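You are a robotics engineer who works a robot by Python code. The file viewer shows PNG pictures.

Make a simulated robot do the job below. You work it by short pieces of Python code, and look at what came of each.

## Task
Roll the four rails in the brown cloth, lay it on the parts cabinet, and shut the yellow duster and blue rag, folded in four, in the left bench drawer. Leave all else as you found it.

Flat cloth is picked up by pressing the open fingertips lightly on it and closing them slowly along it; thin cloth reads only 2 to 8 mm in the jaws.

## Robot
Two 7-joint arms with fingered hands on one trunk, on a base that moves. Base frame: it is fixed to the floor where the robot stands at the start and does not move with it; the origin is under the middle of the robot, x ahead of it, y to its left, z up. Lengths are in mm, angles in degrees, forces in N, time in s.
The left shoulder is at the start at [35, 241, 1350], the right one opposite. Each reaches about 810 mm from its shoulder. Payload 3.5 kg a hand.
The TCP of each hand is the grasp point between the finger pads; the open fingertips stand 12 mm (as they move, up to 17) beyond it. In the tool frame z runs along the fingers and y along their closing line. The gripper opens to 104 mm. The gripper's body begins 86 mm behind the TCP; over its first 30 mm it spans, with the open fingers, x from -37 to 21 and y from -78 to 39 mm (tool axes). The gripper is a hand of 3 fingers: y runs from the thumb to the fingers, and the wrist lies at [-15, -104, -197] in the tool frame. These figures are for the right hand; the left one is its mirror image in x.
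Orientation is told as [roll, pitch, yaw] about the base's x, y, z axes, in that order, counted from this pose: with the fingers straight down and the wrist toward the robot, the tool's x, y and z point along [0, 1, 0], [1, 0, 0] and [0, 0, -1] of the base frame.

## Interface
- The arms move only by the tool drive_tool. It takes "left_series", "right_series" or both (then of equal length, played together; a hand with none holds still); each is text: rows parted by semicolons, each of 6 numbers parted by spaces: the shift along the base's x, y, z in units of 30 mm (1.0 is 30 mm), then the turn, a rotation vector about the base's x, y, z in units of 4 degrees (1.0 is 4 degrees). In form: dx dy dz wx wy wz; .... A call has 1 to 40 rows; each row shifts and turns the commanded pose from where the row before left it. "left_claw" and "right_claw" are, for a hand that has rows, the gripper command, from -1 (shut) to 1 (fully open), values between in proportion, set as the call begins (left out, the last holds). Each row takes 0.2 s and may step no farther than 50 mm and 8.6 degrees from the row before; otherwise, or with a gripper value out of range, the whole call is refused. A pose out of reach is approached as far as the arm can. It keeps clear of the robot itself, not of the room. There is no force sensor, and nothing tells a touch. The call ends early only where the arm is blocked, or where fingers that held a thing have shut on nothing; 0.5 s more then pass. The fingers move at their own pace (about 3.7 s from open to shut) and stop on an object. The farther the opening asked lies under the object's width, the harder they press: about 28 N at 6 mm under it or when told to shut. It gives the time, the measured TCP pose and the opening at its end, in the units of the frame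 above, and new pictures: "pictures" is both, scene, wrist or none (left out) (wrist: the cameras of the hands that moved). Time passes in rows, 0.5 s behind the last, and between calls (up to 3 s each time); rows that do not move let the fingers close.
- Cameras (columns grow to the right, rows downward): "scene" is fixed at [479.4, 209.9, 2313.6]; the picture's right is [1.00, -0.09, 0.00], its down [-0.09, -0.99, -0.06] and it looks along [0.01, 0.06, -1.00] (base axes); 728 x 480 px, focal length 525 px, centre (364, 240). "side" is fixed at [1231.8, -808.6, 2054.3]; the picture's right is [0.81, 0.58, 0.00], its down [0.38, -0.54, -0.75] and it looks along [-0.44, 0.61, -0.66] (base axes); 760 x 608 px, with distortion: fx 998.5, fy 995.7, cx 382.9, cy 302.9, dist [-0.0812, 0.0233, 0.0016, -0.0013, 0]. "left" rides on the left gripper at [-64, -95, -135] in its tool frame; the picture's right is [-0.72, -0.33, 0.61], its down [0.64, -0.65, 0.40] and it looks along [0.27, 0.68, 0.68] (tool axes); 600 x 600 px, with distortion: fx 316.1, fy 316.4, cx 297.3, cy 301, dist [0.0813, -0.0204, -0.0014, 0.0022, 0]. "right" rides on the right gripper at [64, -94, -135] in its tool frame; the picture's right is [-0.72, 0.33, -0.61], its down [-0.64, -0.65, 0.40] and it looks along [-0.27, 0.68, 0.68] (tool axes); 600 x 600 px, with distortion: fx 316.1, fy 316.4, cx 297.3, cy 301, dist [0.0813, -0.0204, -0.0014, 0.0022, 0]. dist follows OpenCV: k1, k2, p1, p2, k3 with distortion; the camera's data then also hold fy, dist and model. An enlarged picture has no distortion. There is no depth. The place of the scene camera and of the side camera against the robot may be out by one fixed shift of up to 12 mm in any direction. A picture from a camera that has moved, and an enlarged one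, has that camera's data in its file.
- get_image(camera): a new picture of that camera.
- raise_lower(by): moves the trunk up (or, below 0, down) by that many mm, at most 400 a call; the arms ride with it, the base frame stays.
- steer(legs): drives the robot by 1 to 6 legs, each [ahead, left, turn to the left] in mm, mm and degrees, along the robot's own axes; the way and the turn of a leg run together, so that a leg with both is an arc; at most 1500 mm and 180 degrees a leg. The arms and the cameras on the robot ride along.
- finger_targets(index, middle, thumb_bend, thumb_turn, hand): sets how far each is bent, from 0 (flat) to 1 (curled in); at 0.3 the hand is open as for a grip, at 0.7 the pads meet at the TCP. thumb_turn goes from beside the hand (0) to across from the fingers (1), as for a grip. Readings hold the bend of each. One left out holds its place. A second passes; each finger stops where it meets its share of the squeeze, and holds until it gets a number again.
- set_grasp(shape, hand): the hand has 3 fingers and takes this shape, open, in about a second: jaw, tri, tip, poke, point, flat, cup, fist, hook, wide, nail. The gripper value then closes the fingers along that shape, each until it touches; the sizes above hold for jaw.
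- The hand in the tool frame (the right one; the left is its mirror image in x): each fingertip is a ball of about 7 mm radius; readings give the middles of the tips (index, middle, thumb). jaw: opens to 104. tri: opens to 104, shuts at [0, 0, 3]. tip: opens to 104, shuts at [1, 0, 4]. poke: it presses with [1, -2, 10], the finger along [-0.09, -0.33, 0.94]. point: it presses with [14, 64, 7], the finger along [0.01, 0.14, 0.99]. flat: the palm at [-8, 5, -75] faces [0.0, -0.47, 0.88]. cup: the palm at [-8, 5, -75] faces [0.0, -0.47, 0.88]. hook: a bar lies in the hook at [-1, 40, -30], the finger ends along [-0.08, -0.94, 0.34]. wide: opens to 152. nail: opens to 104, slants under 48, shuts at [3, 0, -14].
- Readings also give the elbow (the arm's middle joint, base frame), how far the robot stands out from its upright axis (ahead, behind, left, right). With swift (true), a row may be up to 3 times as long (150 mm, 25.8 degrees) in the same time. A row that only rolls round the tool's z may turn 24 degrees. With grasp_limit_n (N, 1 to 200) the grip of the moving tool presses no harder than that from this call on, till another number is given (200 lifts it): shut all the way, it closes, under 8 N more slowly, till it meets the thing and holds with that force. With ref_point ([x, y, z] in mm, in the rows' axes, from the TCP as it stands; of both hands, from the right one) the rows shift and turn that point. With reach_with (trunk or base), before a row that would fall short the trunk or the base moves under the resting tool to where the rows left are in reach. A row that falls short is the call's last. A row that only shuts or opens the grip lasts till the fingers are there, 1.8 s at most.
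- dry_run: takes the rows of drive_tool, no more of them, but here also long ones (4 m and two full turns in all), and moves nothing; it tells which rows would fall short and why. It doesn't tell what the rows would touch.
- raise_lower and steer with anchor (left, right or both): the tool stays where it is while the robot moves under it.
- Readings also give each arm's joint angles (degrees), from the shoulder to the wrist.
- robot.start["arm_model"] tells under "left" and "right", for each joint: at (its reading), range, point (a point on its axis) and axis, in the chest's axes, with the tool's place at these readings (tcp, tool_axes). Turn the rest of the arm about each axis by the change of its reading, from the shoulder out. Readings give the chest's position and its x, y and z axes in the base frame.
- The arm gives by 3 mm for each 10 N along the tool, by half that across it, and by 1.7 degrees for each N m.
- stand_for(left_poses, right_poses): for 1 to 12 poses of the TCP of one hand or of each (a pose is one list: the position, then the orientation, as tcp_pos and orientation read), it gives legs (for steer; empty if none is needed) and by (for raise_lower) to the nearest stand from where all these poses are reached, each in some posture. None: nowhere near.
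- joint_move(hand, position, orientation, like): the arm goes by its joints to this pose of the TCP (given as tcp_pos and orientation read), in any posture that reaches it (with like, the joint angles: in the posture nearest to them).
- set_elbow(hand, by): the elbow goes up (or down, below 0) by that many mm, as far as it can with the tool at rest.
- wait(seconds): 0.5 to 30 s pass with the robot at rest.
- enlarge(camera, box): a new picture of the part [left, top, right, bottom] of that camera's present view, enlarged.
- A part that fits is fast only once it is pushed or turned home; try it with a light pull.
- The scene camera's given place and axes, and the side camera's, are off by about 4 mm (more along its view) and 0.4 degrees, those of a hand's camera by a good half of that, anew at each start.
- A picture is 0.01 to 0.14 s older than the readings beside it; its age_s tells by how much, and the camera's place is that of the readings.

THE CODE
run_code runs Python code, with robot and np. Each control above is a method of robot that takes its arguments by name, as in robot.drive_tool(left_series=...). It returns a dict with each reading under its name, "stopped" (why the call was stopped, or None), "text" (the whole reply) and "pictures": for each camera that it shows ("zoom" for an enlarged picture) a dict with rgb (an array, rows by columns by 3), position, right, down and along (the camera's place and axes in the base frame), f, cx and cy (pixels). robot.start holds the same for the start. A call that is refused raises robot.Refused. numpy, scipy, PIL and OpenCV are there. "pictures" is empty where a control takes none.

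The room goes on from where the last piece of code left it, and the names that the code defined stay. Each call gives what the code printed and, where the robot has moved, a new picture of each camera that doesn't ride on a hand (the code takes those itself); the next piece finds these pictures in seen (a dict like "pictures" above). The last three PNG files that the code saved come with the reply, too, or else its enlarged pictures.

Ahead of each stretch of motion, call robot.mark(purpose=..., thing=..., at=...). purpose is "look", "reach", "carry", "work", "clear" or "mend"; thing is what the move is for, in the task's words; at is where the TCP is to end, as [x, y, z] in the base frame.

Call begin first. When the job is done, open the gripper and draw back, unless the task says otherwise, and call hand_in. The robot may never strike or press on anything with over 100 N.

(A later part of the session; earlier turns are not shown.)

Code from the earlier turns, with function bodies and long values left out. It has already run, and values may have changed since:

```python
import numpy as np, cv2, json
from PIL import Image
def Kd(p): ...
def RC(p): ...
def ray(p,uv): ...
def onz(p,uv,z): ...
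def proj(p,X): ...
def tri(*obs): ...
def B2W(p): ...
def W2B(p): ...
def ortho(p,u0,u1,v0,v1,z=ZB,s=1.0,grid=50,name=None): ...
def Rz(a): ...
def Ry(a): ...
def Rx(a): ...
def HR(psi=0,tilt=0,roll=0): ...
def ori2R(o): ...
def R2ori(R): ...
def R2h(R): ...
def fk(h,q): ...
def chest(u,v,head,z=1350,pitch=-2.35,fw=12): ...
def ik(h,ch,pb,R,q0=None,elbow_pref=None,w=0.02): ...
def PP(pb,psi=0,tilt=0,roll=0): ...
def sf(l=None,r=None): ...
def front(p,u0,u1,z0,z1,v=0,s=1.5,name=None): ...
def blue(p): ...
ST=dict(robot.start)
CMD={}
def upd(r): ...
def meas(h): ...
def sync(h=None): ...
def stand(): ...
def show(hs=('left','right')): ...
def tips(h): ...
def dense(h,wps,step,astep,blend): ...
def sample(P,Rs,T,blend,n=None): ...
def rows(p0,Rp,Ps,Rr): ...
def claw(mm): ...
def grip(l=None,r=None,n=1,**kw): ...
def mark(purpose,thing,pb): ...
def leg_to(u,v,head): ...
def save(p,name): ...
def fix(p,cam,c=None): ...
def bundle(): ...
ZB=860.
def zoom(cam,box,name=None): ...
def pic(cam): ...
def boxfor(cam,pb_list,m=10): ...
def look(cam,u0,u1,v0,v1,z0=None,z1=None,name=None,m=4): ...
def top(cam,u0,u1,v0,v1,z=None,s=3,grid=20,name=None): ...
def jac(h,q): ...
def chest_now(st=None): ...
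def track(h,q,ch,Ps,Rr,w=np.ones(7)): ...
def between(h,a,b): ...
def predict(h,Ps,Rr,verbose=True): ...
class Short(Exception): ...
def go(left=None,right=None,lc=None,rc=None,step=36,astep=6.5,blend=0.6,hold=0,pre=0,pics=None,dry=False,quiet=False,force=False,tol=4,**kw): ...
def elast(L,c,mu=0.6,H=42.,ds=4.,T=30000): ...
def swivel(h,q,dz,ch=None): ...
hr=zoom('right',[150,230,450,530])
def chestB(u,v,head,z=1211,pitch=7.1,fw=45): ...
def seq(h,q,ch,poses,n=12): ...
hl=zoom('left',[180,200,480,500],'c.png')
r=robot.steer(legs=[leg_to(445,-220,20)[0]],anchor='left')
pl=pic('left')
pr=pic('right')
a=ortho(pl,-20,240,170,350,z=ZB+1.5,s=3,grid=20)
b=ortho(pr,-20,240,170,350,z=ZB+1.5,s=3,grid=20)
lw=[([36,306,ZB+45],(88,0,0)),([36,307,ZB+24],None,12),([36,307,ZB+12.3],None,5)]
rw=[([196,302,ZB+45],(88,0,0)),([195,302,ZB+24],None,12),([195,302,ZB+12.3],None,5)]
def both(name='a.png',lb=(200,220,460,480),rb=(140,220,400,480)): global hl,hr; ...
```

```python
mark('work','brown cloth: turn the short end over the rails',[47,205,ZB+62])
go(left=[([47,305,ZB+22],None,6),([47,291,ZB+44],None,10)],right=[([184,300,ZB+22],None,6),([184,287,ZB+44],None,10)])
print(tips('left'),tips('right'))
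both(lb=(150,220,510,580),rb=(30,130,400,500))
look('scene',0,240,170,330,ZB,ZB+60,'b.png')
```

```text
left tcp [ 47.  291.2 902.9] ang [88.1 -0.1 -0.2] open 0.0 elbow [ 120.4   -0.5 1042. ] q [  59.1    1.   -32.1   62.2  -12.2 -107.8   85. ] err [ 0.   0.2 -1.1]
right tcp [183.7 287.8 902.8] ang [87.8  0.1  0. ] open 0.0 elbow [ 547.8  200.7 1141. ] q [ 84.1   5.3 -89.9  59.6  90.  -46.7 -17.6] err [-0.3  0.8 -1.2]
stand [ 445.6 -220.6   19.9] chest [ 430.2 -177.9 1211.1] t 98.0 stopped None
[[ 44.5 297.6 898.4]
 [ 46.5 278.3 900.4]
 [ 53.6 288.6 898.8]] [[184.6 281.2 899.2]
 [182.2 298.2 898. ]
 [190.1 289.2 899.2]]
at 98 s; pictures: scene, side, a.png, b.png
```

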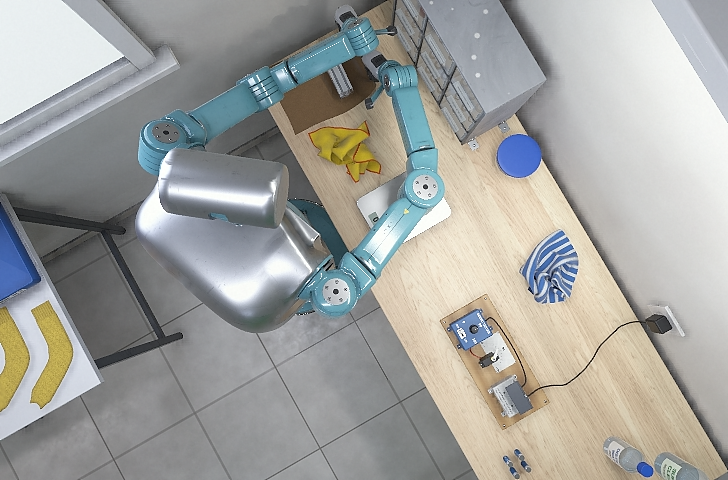

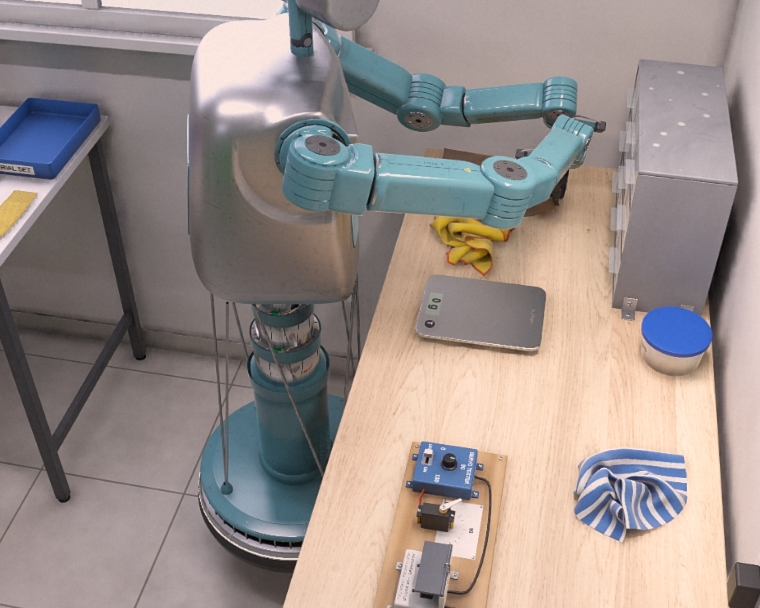

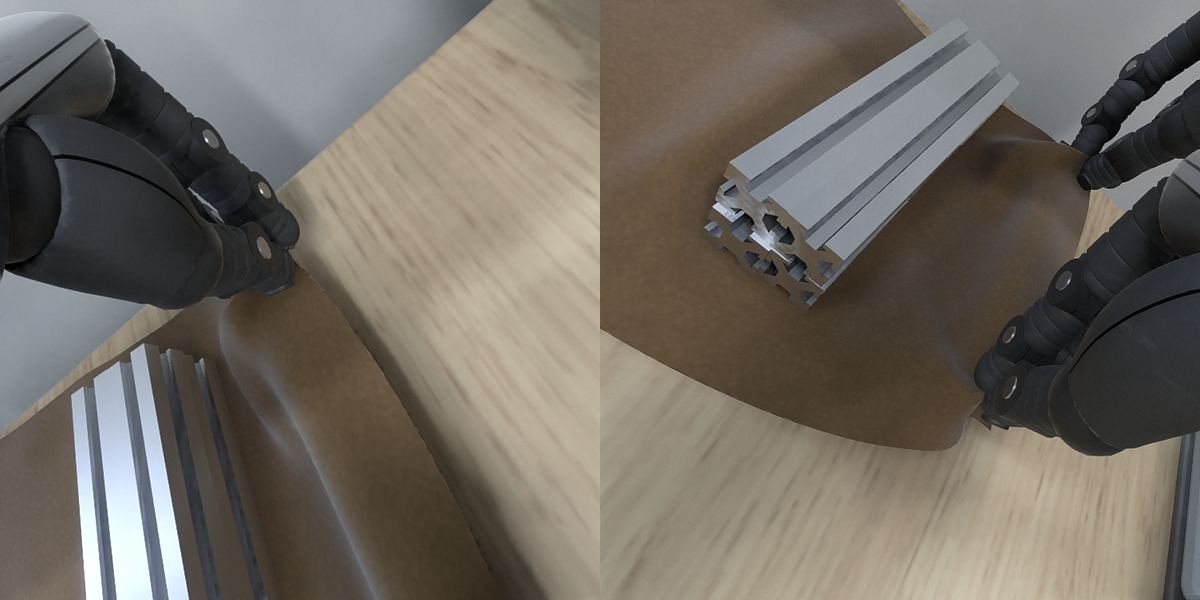

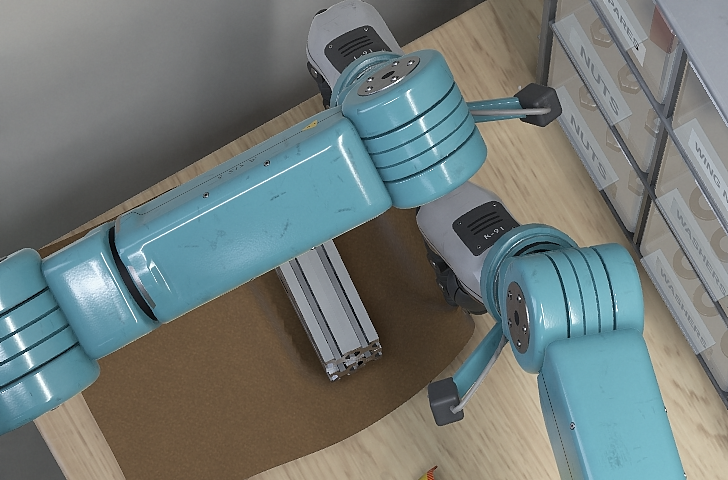

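```python
lw=[([46,266,ZB+63],(88,0,-8),12),([45,240,ZB+71],(88,0,-16),12),([45,214,ZB+65],(88,0,-24),10)]
rw=[([185,262,ZB+63],(88,0,-8),12),([186,236,ZB+71],(88,0,-16),12),([186,210,ZB+65],(88,0,-24),10)]
if go(left=lw,right=rw,dry=True):
    go(left=lw,right=rw)
    print(tips('left'),tips('right'))
    both(lb=(150,180,510,540),rb=(60,130,430,500))
    look('scene',0,240,130,300,ZB,ZB+60,'b.png'); look('side',0,240,130,300,ZB,ZB+60,'c.png')
```

```text
10 rows: ['every row is in reach']
left pred elbow end [  83.  -116.6  957.4] leftmost [  83.  -116.6  957.4] lowest z 957 q end [  34.    14.9  -27.4  110.7  -14.3 -108.1   93.4] err 0.1
right pred elbow end [ 551.9  207.8 1175.2] leftmost [ 550.3  201.8 1143.9] lowest z 1144 q end [  91.9    6.4 -102.6   95.6   42.8  -54.5   31.8] err 0.1
left tcp [ 45.4 213.6 924.9] ang [ 88.   -0.  -23.8] open 0.0 elbow [  82.2 -117.1  959. ] q [  34.1   15.1  -27.7  110.5  -14.1 -108.2   93.6] err [ 0.4 -0.4 -0.1]
right tcp [185.  209.7 924.9] ang [ 88.    0.3 -24. ] open 0.0 elbow [ 550.7  207.1 1180. ] q [  92.7    6.1 -103.8   95.4   42.8  -53.4   33. ] err [-1.  -0.3 -0.1]
stand [ 445.6 -220.6   19.9] chest [ 430.2 -178.  1211.9] t 100.4 stopped None
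[[ 44.2 220.6 923.4]
 [ 44.5 204.2 915.4]
 [ 50.  213.1 920.9]] [[185.9 205.1 918.9]
 [183.5 221.2 924.7]
 [189.9 211.9 922.6]]
at 101 s; pictures: scene, side, a.png, b.png, c.png
```

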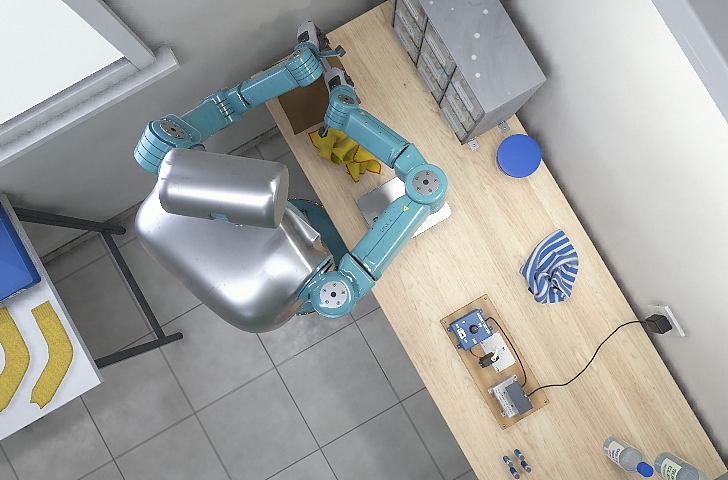

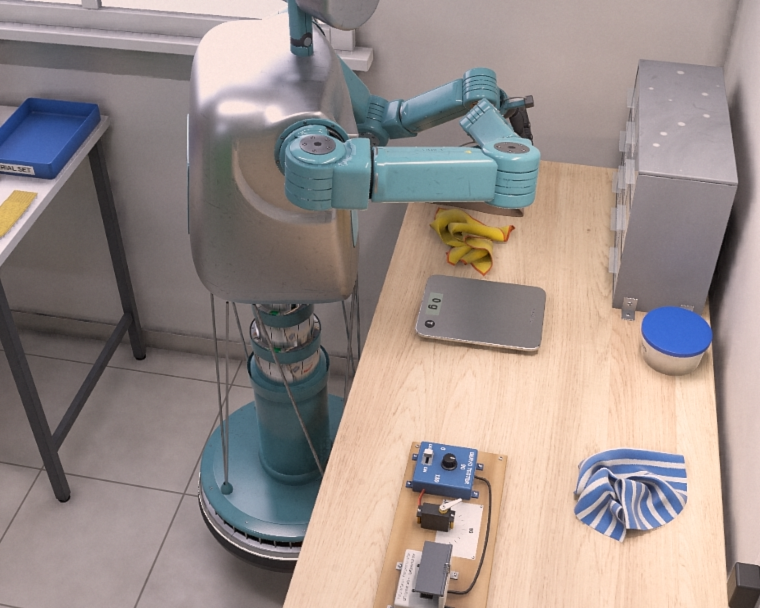

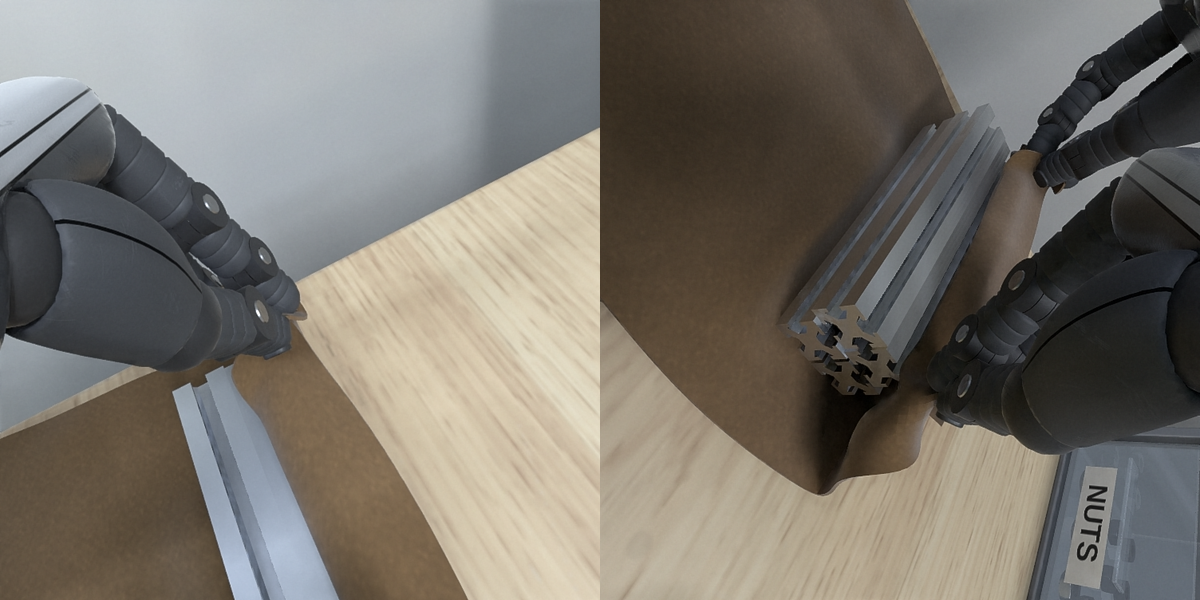

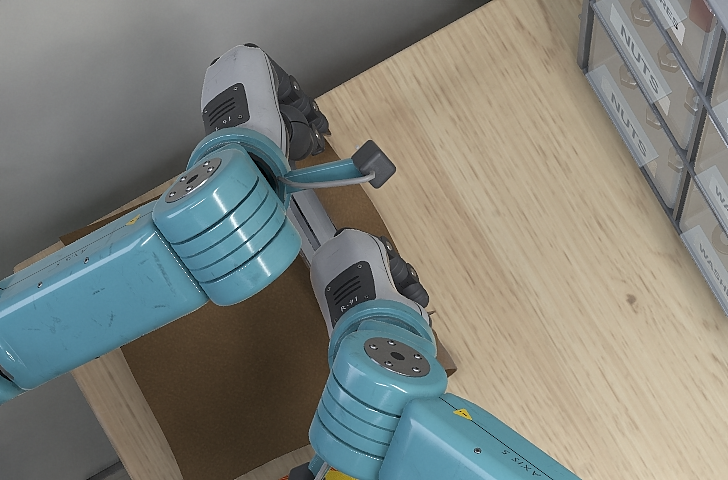

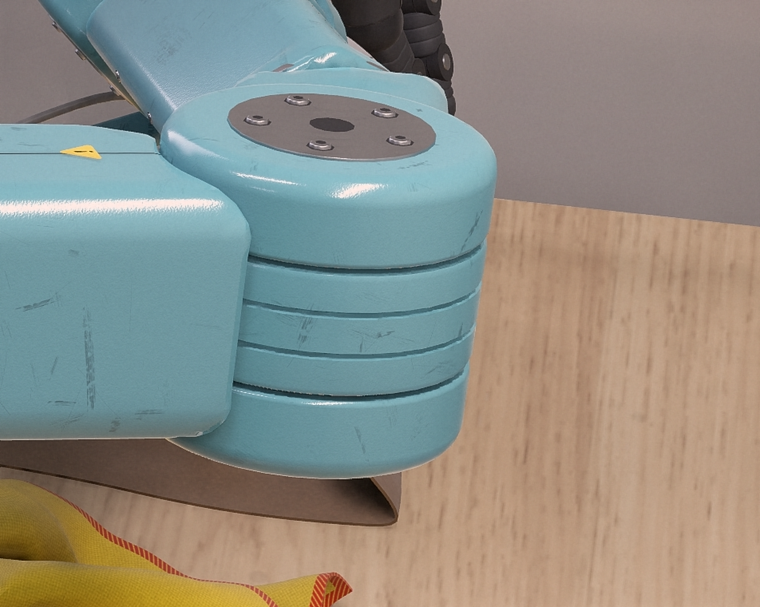

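```python
def overlay(p,segs,col=(0,255,0),im=None):
    im=np.ascontiguousarray(p['rgb']).copy() if im is None else im
    for a,b in segs:
        q=proj(p,B2W(np.linspace(a,b,8)))
        if (q>-5000).all(): cv2.polylines(im,[np.round(q*16).astype(np.int32)],False,col,1,cv2.LINE_AA,4)
    return im
def boxsegs(c,ang,L,W,z0,z1):
    d=np.array([np.cos(np.radians(ang)),np.sin(np.radians(ang)),0]);n=np.array([-d[1],d[0],0]);c=np.array([c[0],c[1],0.])
    V={(i,j,k):c+d*L/2*i+n*W/2*j+[0,0,z] for i in(-1,1) for j in(-1,1) for k,z in((0,z0),(1,z1))}
    return [(V[a],V[b]) for a in V for b in V if a<b and sum(x!=y for x,y in zip(a,b))==1]
sg=boxsegs((111.5,207),-1.6,140,40,861.5,901.5)
h2=zoom('right',[140,170,370,450]); 
save(np.hstack([overlay(hl,sg),overlay(h2,sg)]),'a.png'); save(h2,'b.png')
```

```text
at 101 s; pictures: a.png, b.png
```

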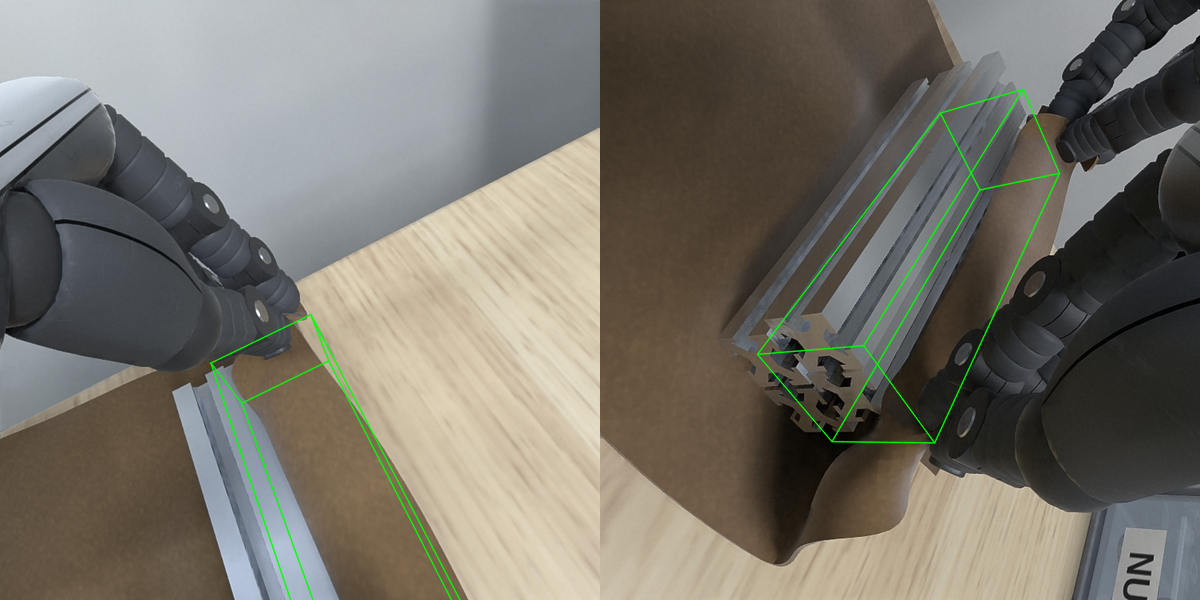

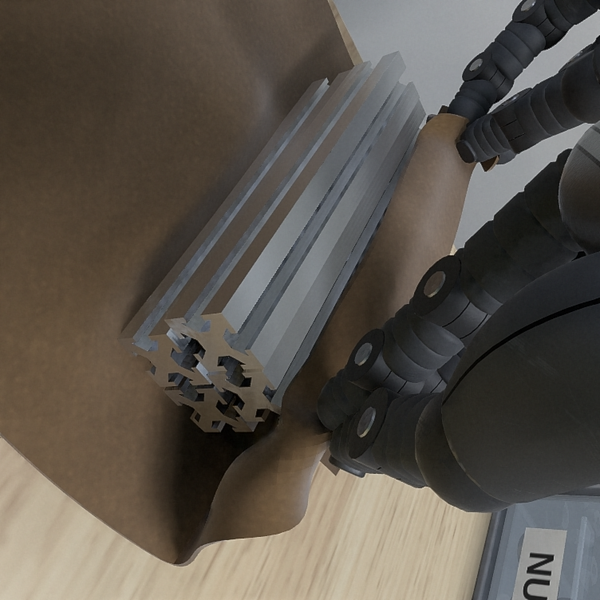

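```python
def section(p,u,v0,v1,z0,z1,s=6,grid=10,name=None):
    W=int((v1-v0)*s);H=int((z1-z0)*s)
    vv,zz=np.meshgrid(v0+(np.arange(W)+.5)/s, z1-(np.arange(H)+.5)/s)
    q=proj(p,B2W(np.stack([np.full(vv.size,u),vv.ravel(),zz.ravel()],1))).astype(np.float32)
    im=cv2.remap(np.ascontiguousarray(p['rgb']),q[:,0].reshape(H,W),q[:,1].reshape(H,W),cv2.INTER_CUBIC)
    im=(255*(im/255.)**0.7).astype(np.uint8); ov=im.copy()
    for v in range(int(np.ceil(v0/grid))*grid,int(v1),grid): cv2.line(ov,(int((v-v0)*s),0),(int((v-v0)*s),H),(0,200,0),1)
    for z in range(int(np.ceil(z0/grid))*grid,int(z1),grid): cv2.line(ov,(0,int((z1-z)*s)),(W,int((z1-z)*s)),(0,200,0),1)
    im=cv2.addWeighted(ov,.3,im,.7,0)
    for v in range(int(np.ceil(v0/grid))*grid,int(v1),grid): cv2.putText(im,str(v),(int((v-v0)*s)+2,H-4),0,0.4,(255,0,0),1)
    for z in range(int(np.ceil(z0/grid))*grid,int(z1),grid): cv2.putText(im,str(z),(2,int((z1-z)*s)-2),0,0.4,(255,0,0),1)
    if name: Image.fromarray(im).save(name)
    return im
h3=zoom('right',[170,270,290,400],'b.png')
section(h3,182,150,240,845,925,s=8,name='a.png')
print(W2B(h3['position']))
```

```text
[ 276.8   90.9 1021. ]
at 101 s; pictures: b.png, a.png
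```

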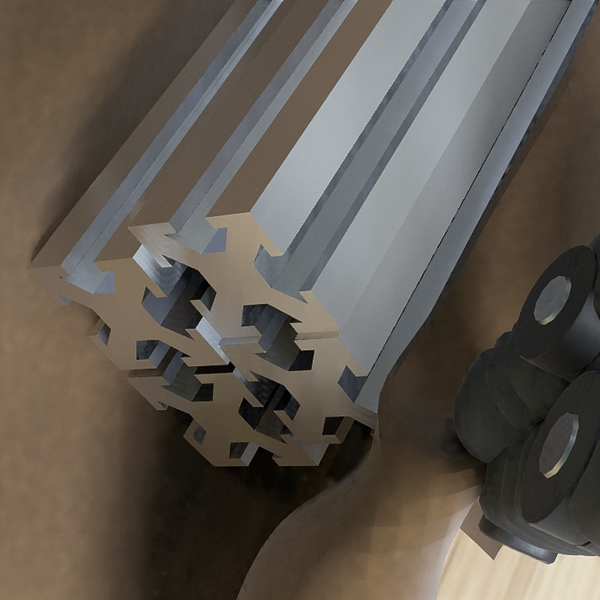

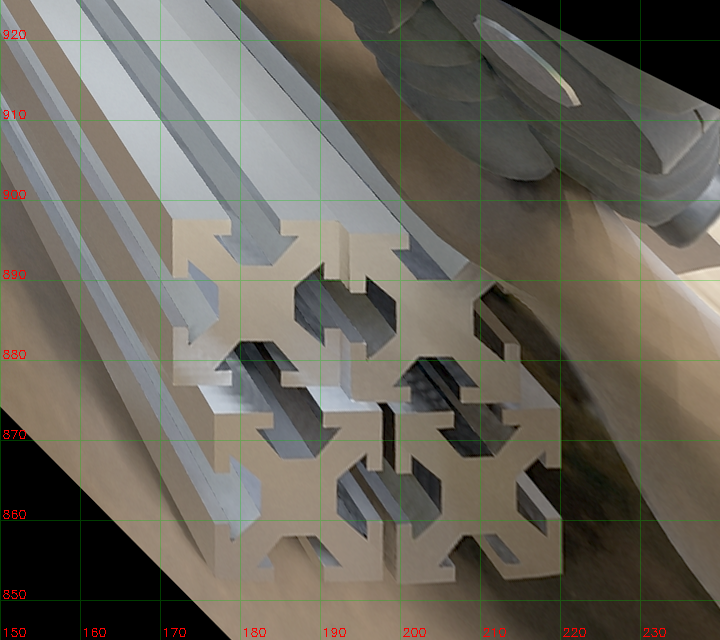

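```python
def elast2(path,L,c,mu=0.6,H=42.,ds=4.,T=14000,dam=0.15):
    n=int(round(L/ds)); ds=L/n; s=np.arange(n+1)*ds
    path=np.array(path,float); d=np.r_[0,np.cumsum(np.linalg.norm(np.diff(path,axis=0),axis=1))]
    X=np.stack([np.interp(s,d,path[:,0]),np.interp(s,d,path[:,1])],1); X=np.vstack([[-ds,0],X])
    B=c**3; ks=B/ds**3*8; V=np.zeros_like(X); m=ds; dt=0.25*np.sqrt(m/(ks+4*B/ds**3))
    for it in range(T):
        F=np.zeros_like(X); F[:,1]-=ds
        e=np.diff(X,axis=0); l=np.linalg.norm(e,axis=1,keepdims=True); t=e/l; f=ks*(l-ds)*t; F[:-1]+=f; F[1:]-=f
        th=np.arctan2(t[:-1,0]*t[1:,1]-t[:-1,1]*t[1:,0],(t[:-1]*t[1:]).sum(1)); M=(B*th/ds)[:,None]; nn=np.stack([-t[:,1],t[:,0]],1)/l
        F[2:]-=M*nn[1:]; F[1:-1]+=M*(nn[1:]+nn[:-1]); F[:-2]-=M*nn[:-1]
        V+=dt*(F/m-dam*V); V[:2]=0; Xn=X+dt*V
        for i in np.where((Xn[:,1]<0)|((Xn[:,0]<0)&(Xn[:,0]>-42)&(Xn[:,1]<H)))[0]:
            if i<2: continue
            x,z=Xn[i]
            if z<0: a,pen,sg=1,-z,1
            else: a,pen,sg=min([(1,H-z,1),(0,-x,1),(0,x+42,-1)],key=lambda q:q[1])
            Xn[i,a]+=sg*pen; sl=Xn[i,1-a]-X[i,1-a]; Xn[i,1-a]-=np.sign(sl)*min(abs(sl),mu*pen)
        V=(Xn-X)/dt; X=Xn
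    return X
P24=[[0,0],[3,2],[3,36],[0,43],[-9,50],[-8,56],[0,59],[30,66]]
P55=[[0,0],[3,2],[3,36],[0,43],[-16,51],[-19,57],[-16,64],[0,88]]
for nm,P in (('24',P24),('55',P55)):
    print(nm,[(c,np.round(elast2(P,87,c,T=int(9000*(c/14)**1.5)+4000)[-1]).tolist()) for c in (10,14,18)])
top('scene',-20,260,-30,260,ZB+1.5,3,name='a.png')
```

```text
24 [(10, [23.0, 0.0]), (14, [88.0, 0.0]), (18, [87.0, 0.0])]
55 [(10, [-42.0, 42.0]), (14, [-40.0, 42.0]), (18, [-32.0, 42.0])]
at 101 s; pictures: a.png
```

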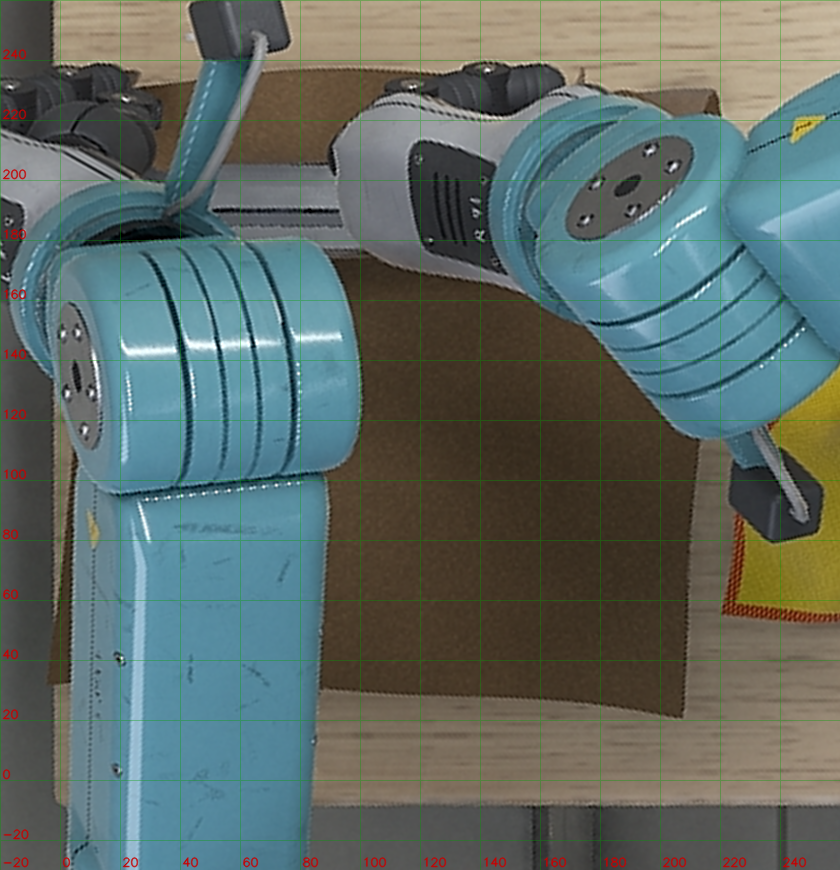

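```python
lw=[([45,196,ZB+65],(88,0,-52),3)]
rw=[([187,192,ZB+63],(88,0,-52),3)]
if go(left=lw,right=rw,dry=True):
    go(left=lw,right=rw)
    print(tips('left'),tips('right'))
    both(lb=(150,180,510,540),rb=(100,150,420,500))
    look('scene',0,240,130,260,ZB,ZB+60,'b.png'); look('side',0,240,130,260,ZB,ZB+60,'c.png')
```

```text
8 rows: ['every row is in reach']
left pred elbow end [  83.8 -224.6  929.1] leftmost [  81.1 -170.2  938.9] lowest z 929 q end [ 12.8  21.8 -24.1 123.6 -23.3 -79.3 114.5] err 0.1
right pred elbow end [ 501.3  183.5 1166.5] leftmost [ 501.3  183.5 1166.5] lowest z 1166 q end [  91.1   -4.6 -114.5  101.5   15.6  -77.6   43.8] err 0.1
left tcp [ 45.2 196.3 924.7] ang [ 88.   -0.2 -52. ] open 0.0 elbow [  82.  -224.5  930. ] q [ 13.   22.  -24.3 123.5 -23.  -79.5 114.9] err [ 0.2  0.3 -0.3]
right tcp [186.2 192.4 921.6] ang [ 88.2   0.1 -51.9] open 0.0 elbow [ 508.6  184.4 1150. ] q [  87.6   -3.2 -111.7  101.2   13.3  -78.1   40.1] err [-0.8  0.4 -1.4]
stand [ 445.6 -220.6   19.9] chest [ 430.3 -177.8 1211.9] t 103.1 stopped None
[[ 44.  203.3 926.7]
 [ 43.4 192.6 914.5]
 [ 49.9 197.8 921.1]] [[187.9 189.6 915.4]
 [182.8 202.8 927.5]
 [191.  195.8 920.6]]
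at 103 s; pictures: scene, side, a.png, b.png, c.png
```

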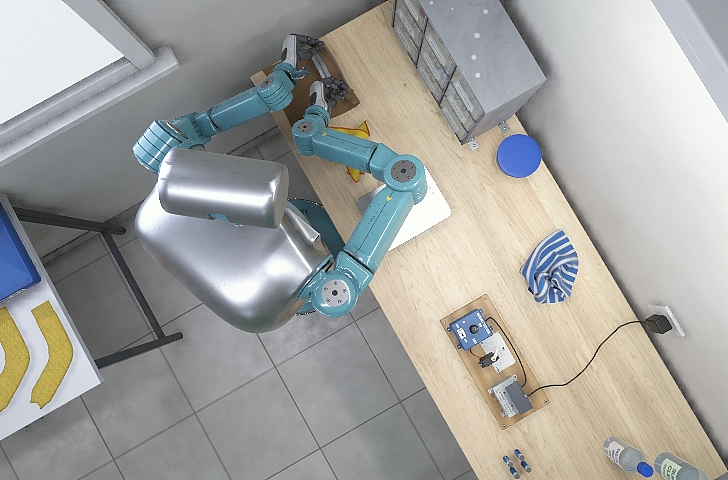

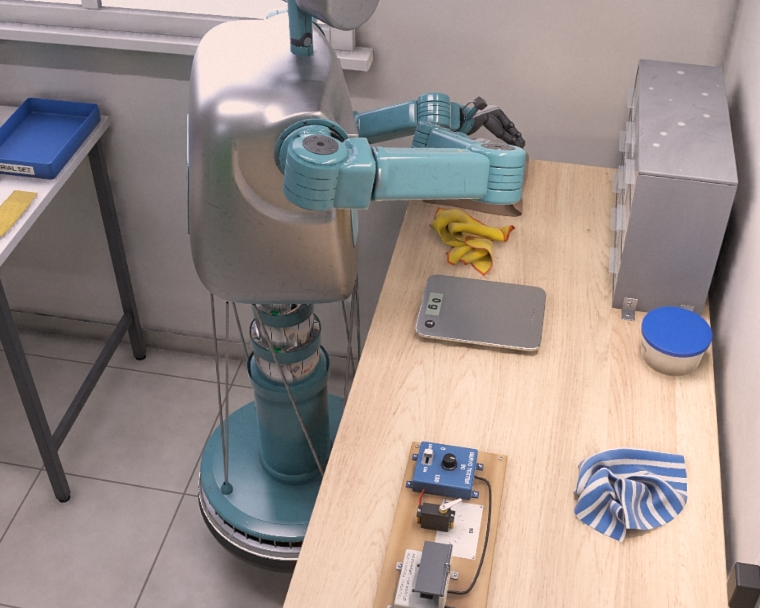

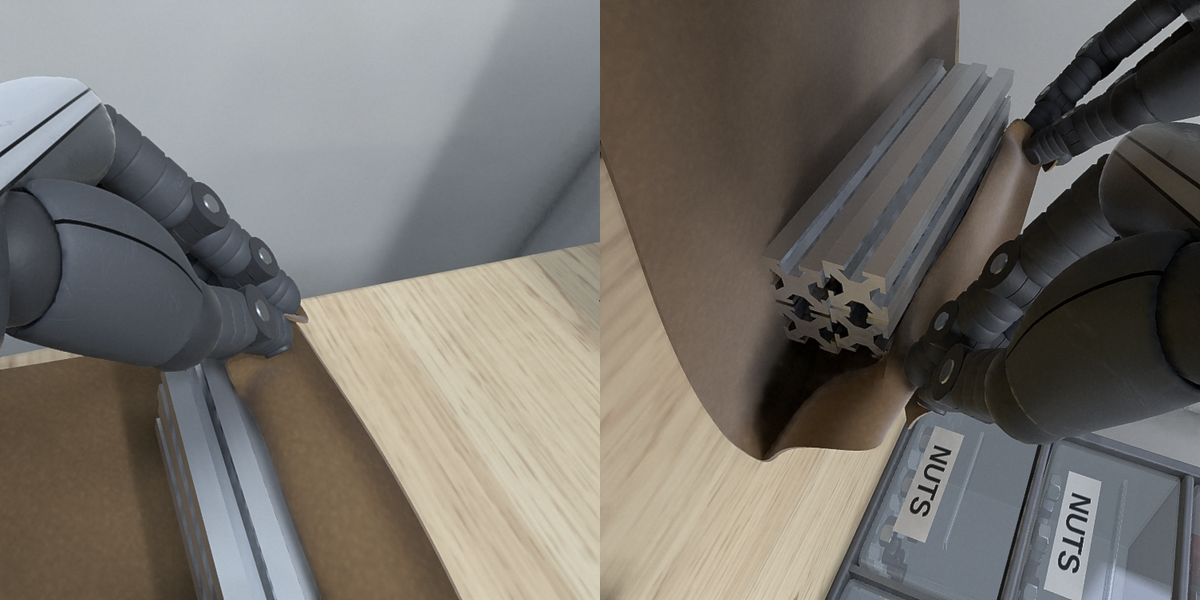

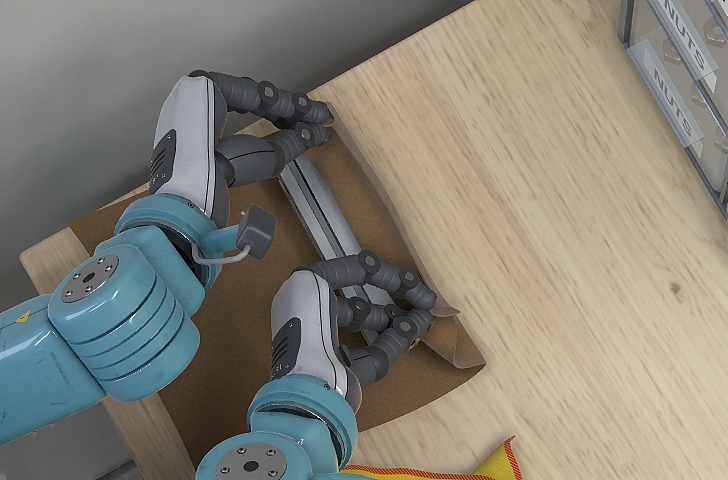

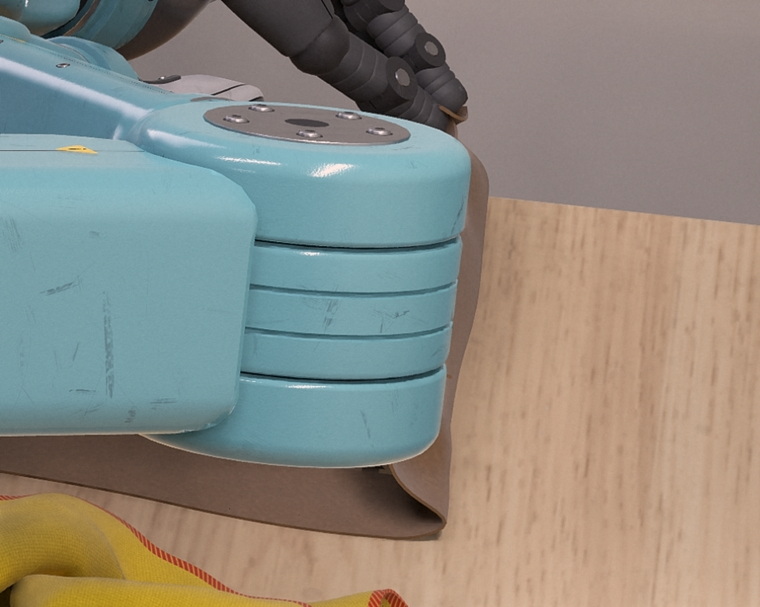

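```python
h3=zoom('right',[150,260,310,440],'b.png')
a=section(h3,187,140,240,845,935,s=7)
b,p=top('scene',-10,240,130,250,ZB+41.5,4)
save(a,'a.png'); save(b,'c.png')
print(W2B(h3['position']),W2B(hl['position']))
```

```text
[276.6  41.8 953.1] [ 139.1  126.  1060.6]
at 103 s; pictures: b.png, a.png, c.png
```

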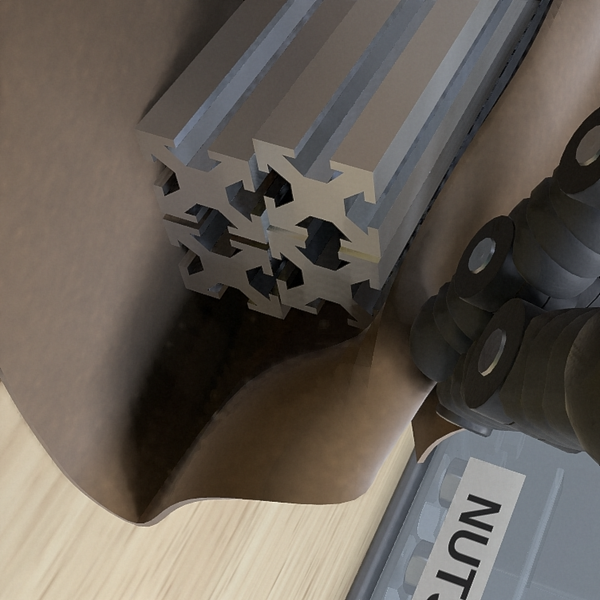

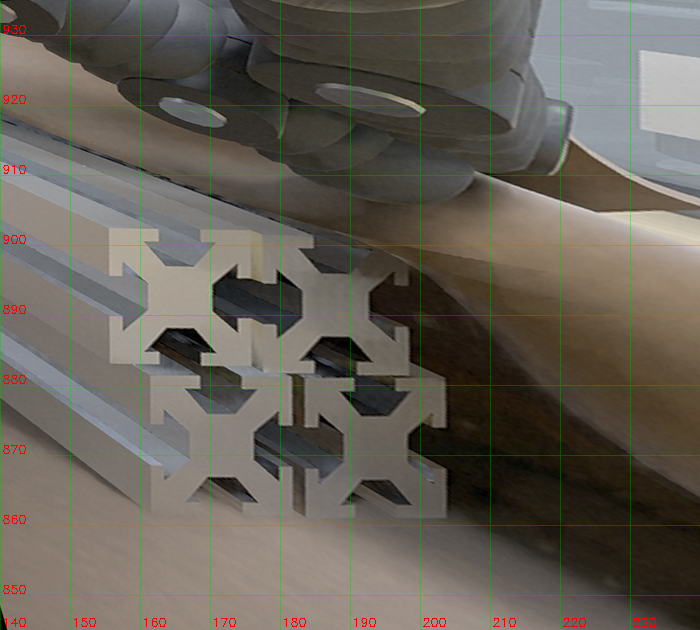

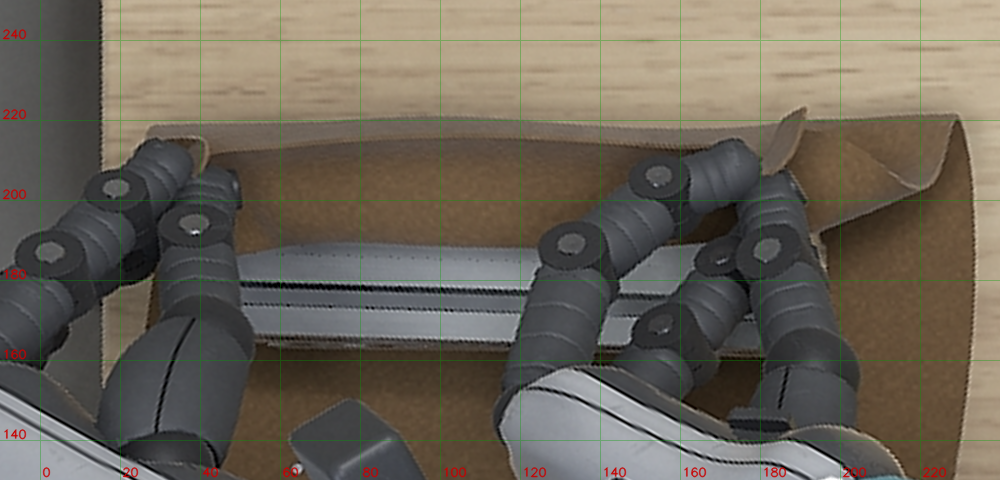

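```python
mark('work','brown cloth: stroke the short end onto the rails',[90,240,ZB+50])
grip(l=22)
print(tips('left'))
both(lb=(150,180,510,540),rb=(100,150,420,500))
top('scene',-10,240,0,290,ZB+41.5,3,name='b.png'); look('side',0,240,130,260,ZB,ZB+60,'c.png')
```

```text
left tcp [ 44.7 195.8 924.7] ang [ 88.1  -0.2 -52. ] open 22.4 elbow [  82.  -224.5  930. ] q [ 12.9  22.1 -24.3 123.5 -23.  -79.5 114.9] err [-0.3 -0.2 -0.3]
stand [ 445.6 -220.6   19.9] chest [ 430.3 -178.1 1211.9] t 104.5 stopped None
[[ 27.  203.7 927.5]
 [ 26.  192.8 913.4]
 [ 64.7 197.8 923.1]]
at 105 s; pictures: scene, side, a.png, b.png, c.png
```

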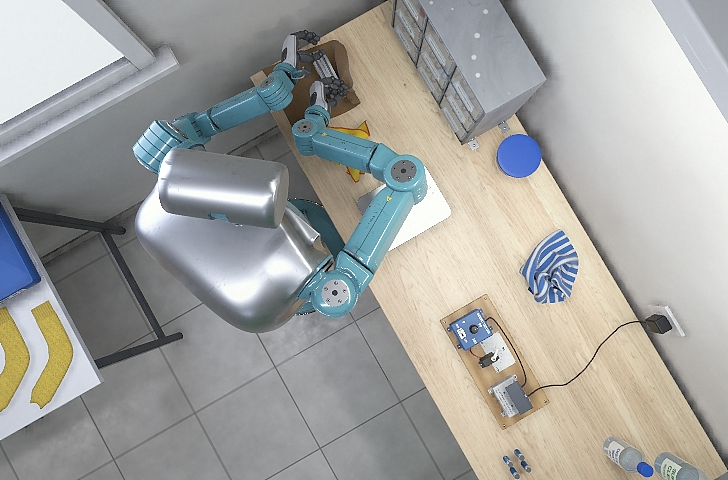

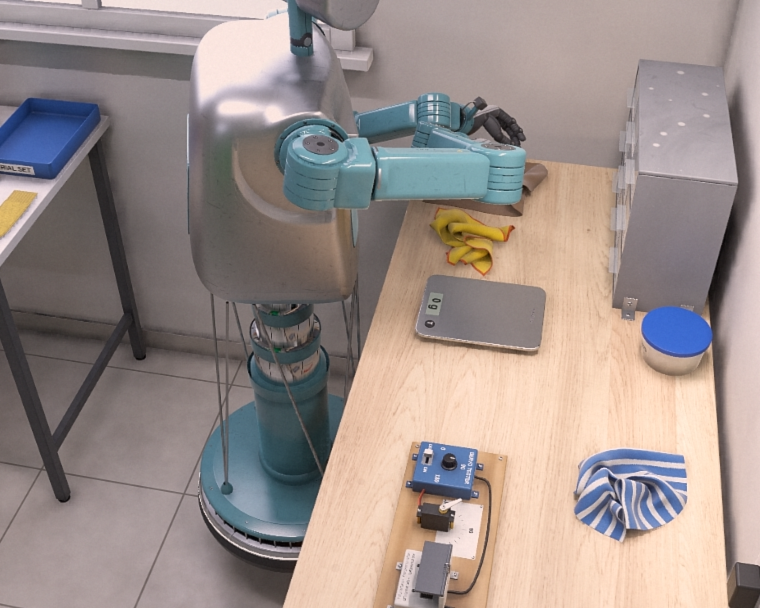

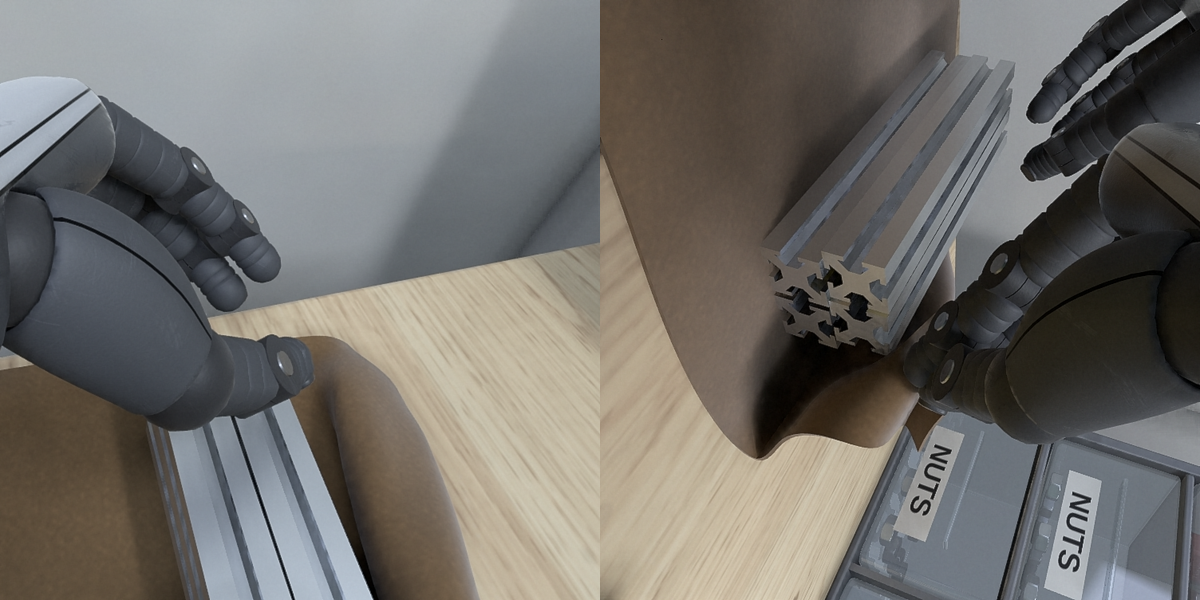

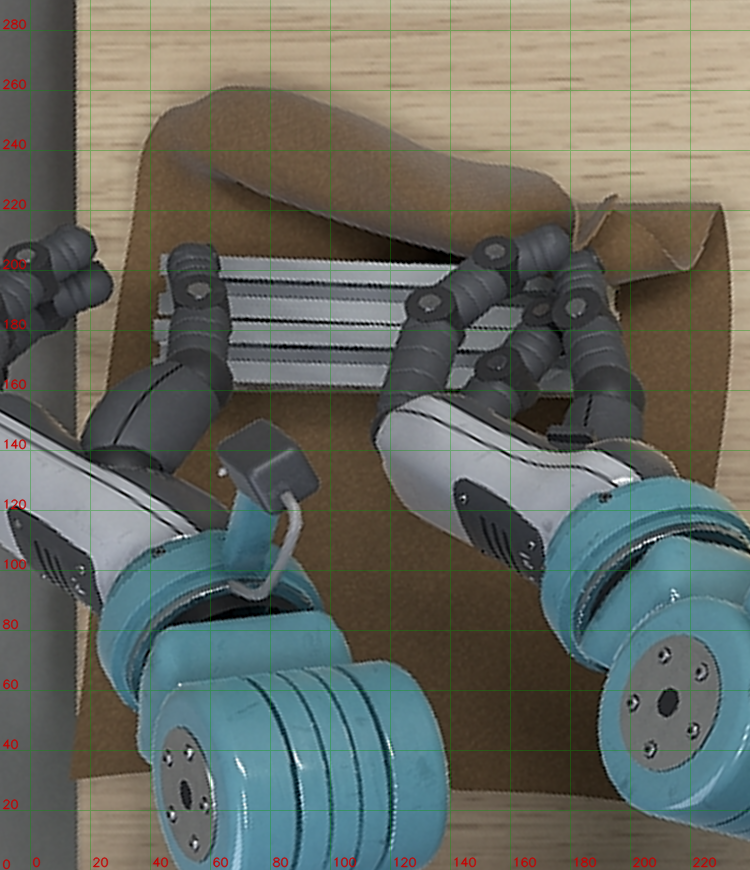

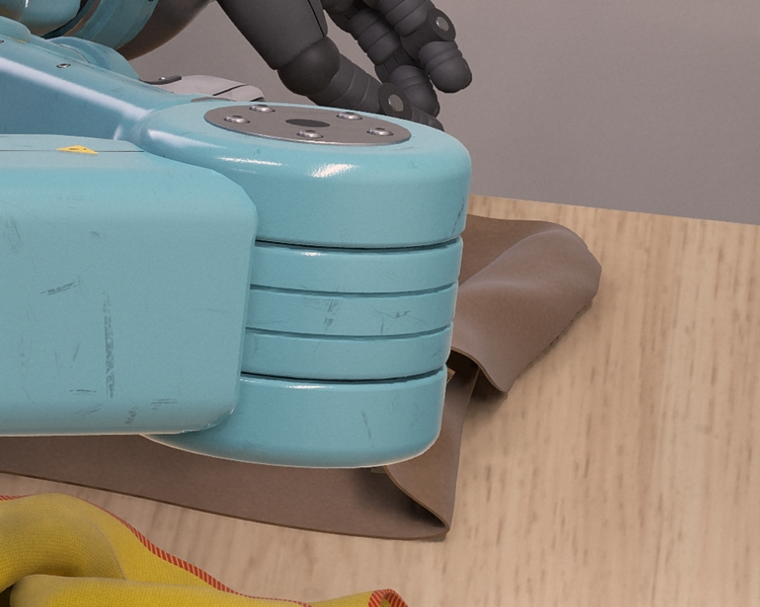

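```python
mark('mend','brown cloth: lay the curled end flat again',[188,310,ZB+20])
lw=[([42,190,ZB+95],(88,0,-45),10),([40,235,ZB+110],(80,0,-20),14),([40,300,ZB+85],(72,0,0),14)]
rw=[([188,208,ZB+88],(88,0,-42),10),([192,250,ZB+85],(88,0,-22),14),([194,292,ZB+52],(88,0,-5),14),([192,311,ZB+22],(88,0,0),12)]
if go(left=lw,right=rw,dry=True):
    go(left=lw,right=rw,lc=claw(28))
    print(tips('left'),tips('right'))
    pl=pic('left'); pr=pic('right'); save(np.hstack([pl['rgb'],pr['rgb']]),'a.png')
    a=ortho(pl,-20,240,140,360,z=ZB+1.5,s=3,grid=20); b=ortho(pr,-20,240,140,360,z=ZB+1.5,s=3,grid=20); save(np.hstack([a,b]),'b.png')
```

```text
15 rows: ['every row is in reach']
left pred elbow end [  87.2   -7.3 1052.1] leftmost [ 61.8 -98.3 979.6] lowest z 930 q end [  61.2    7.7  -35.9   71.9   -2.7 -106.3   72.2] err 0.1
right pred elbow end [ 540.2  194.1 1130.8] leftmost [ 510.5  186.  1153.2] lowest z 1131 q end [ 81.9   3.5 -89.   50.8  94.6 -46.4 -27.6] err 0.1
left tcp [ 39.9 299.7 944.6] ang [72.2 -0.2  0.2] open 27.2 elbow [  89.3   -6.2 1052. ] q [  61.2    7.3  -35.3   71.6   -3.2 -106.4   71.7] err [-0.1 -0.3 -0.4]
right tcp [192.3 310.6 880.9] ang [88.  -0.1  0.1] open 0.0 elbow [ 540.1  190.9 1119. ] q [ 79.1   3.3 -82.8  50.7  88.6 -49.4 -27.5] err [ 0.3 -0.4 -1.1]
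stand [ 445.6 -220.6   19.9] chest [ 430.2 -178.  1211.7] t 108.1 stopped None
[[ 21.9 311.4 940. ]
 [ 16.8 295.3 940.4]
 [ 61.3 293.4 941.3]] [[194.  304.7 878.7]
 [188.9 321.8 876.4]
 [195.5 314.1 879. ]]
at 108 s; pictures: scene, side, a.png, b.png
```

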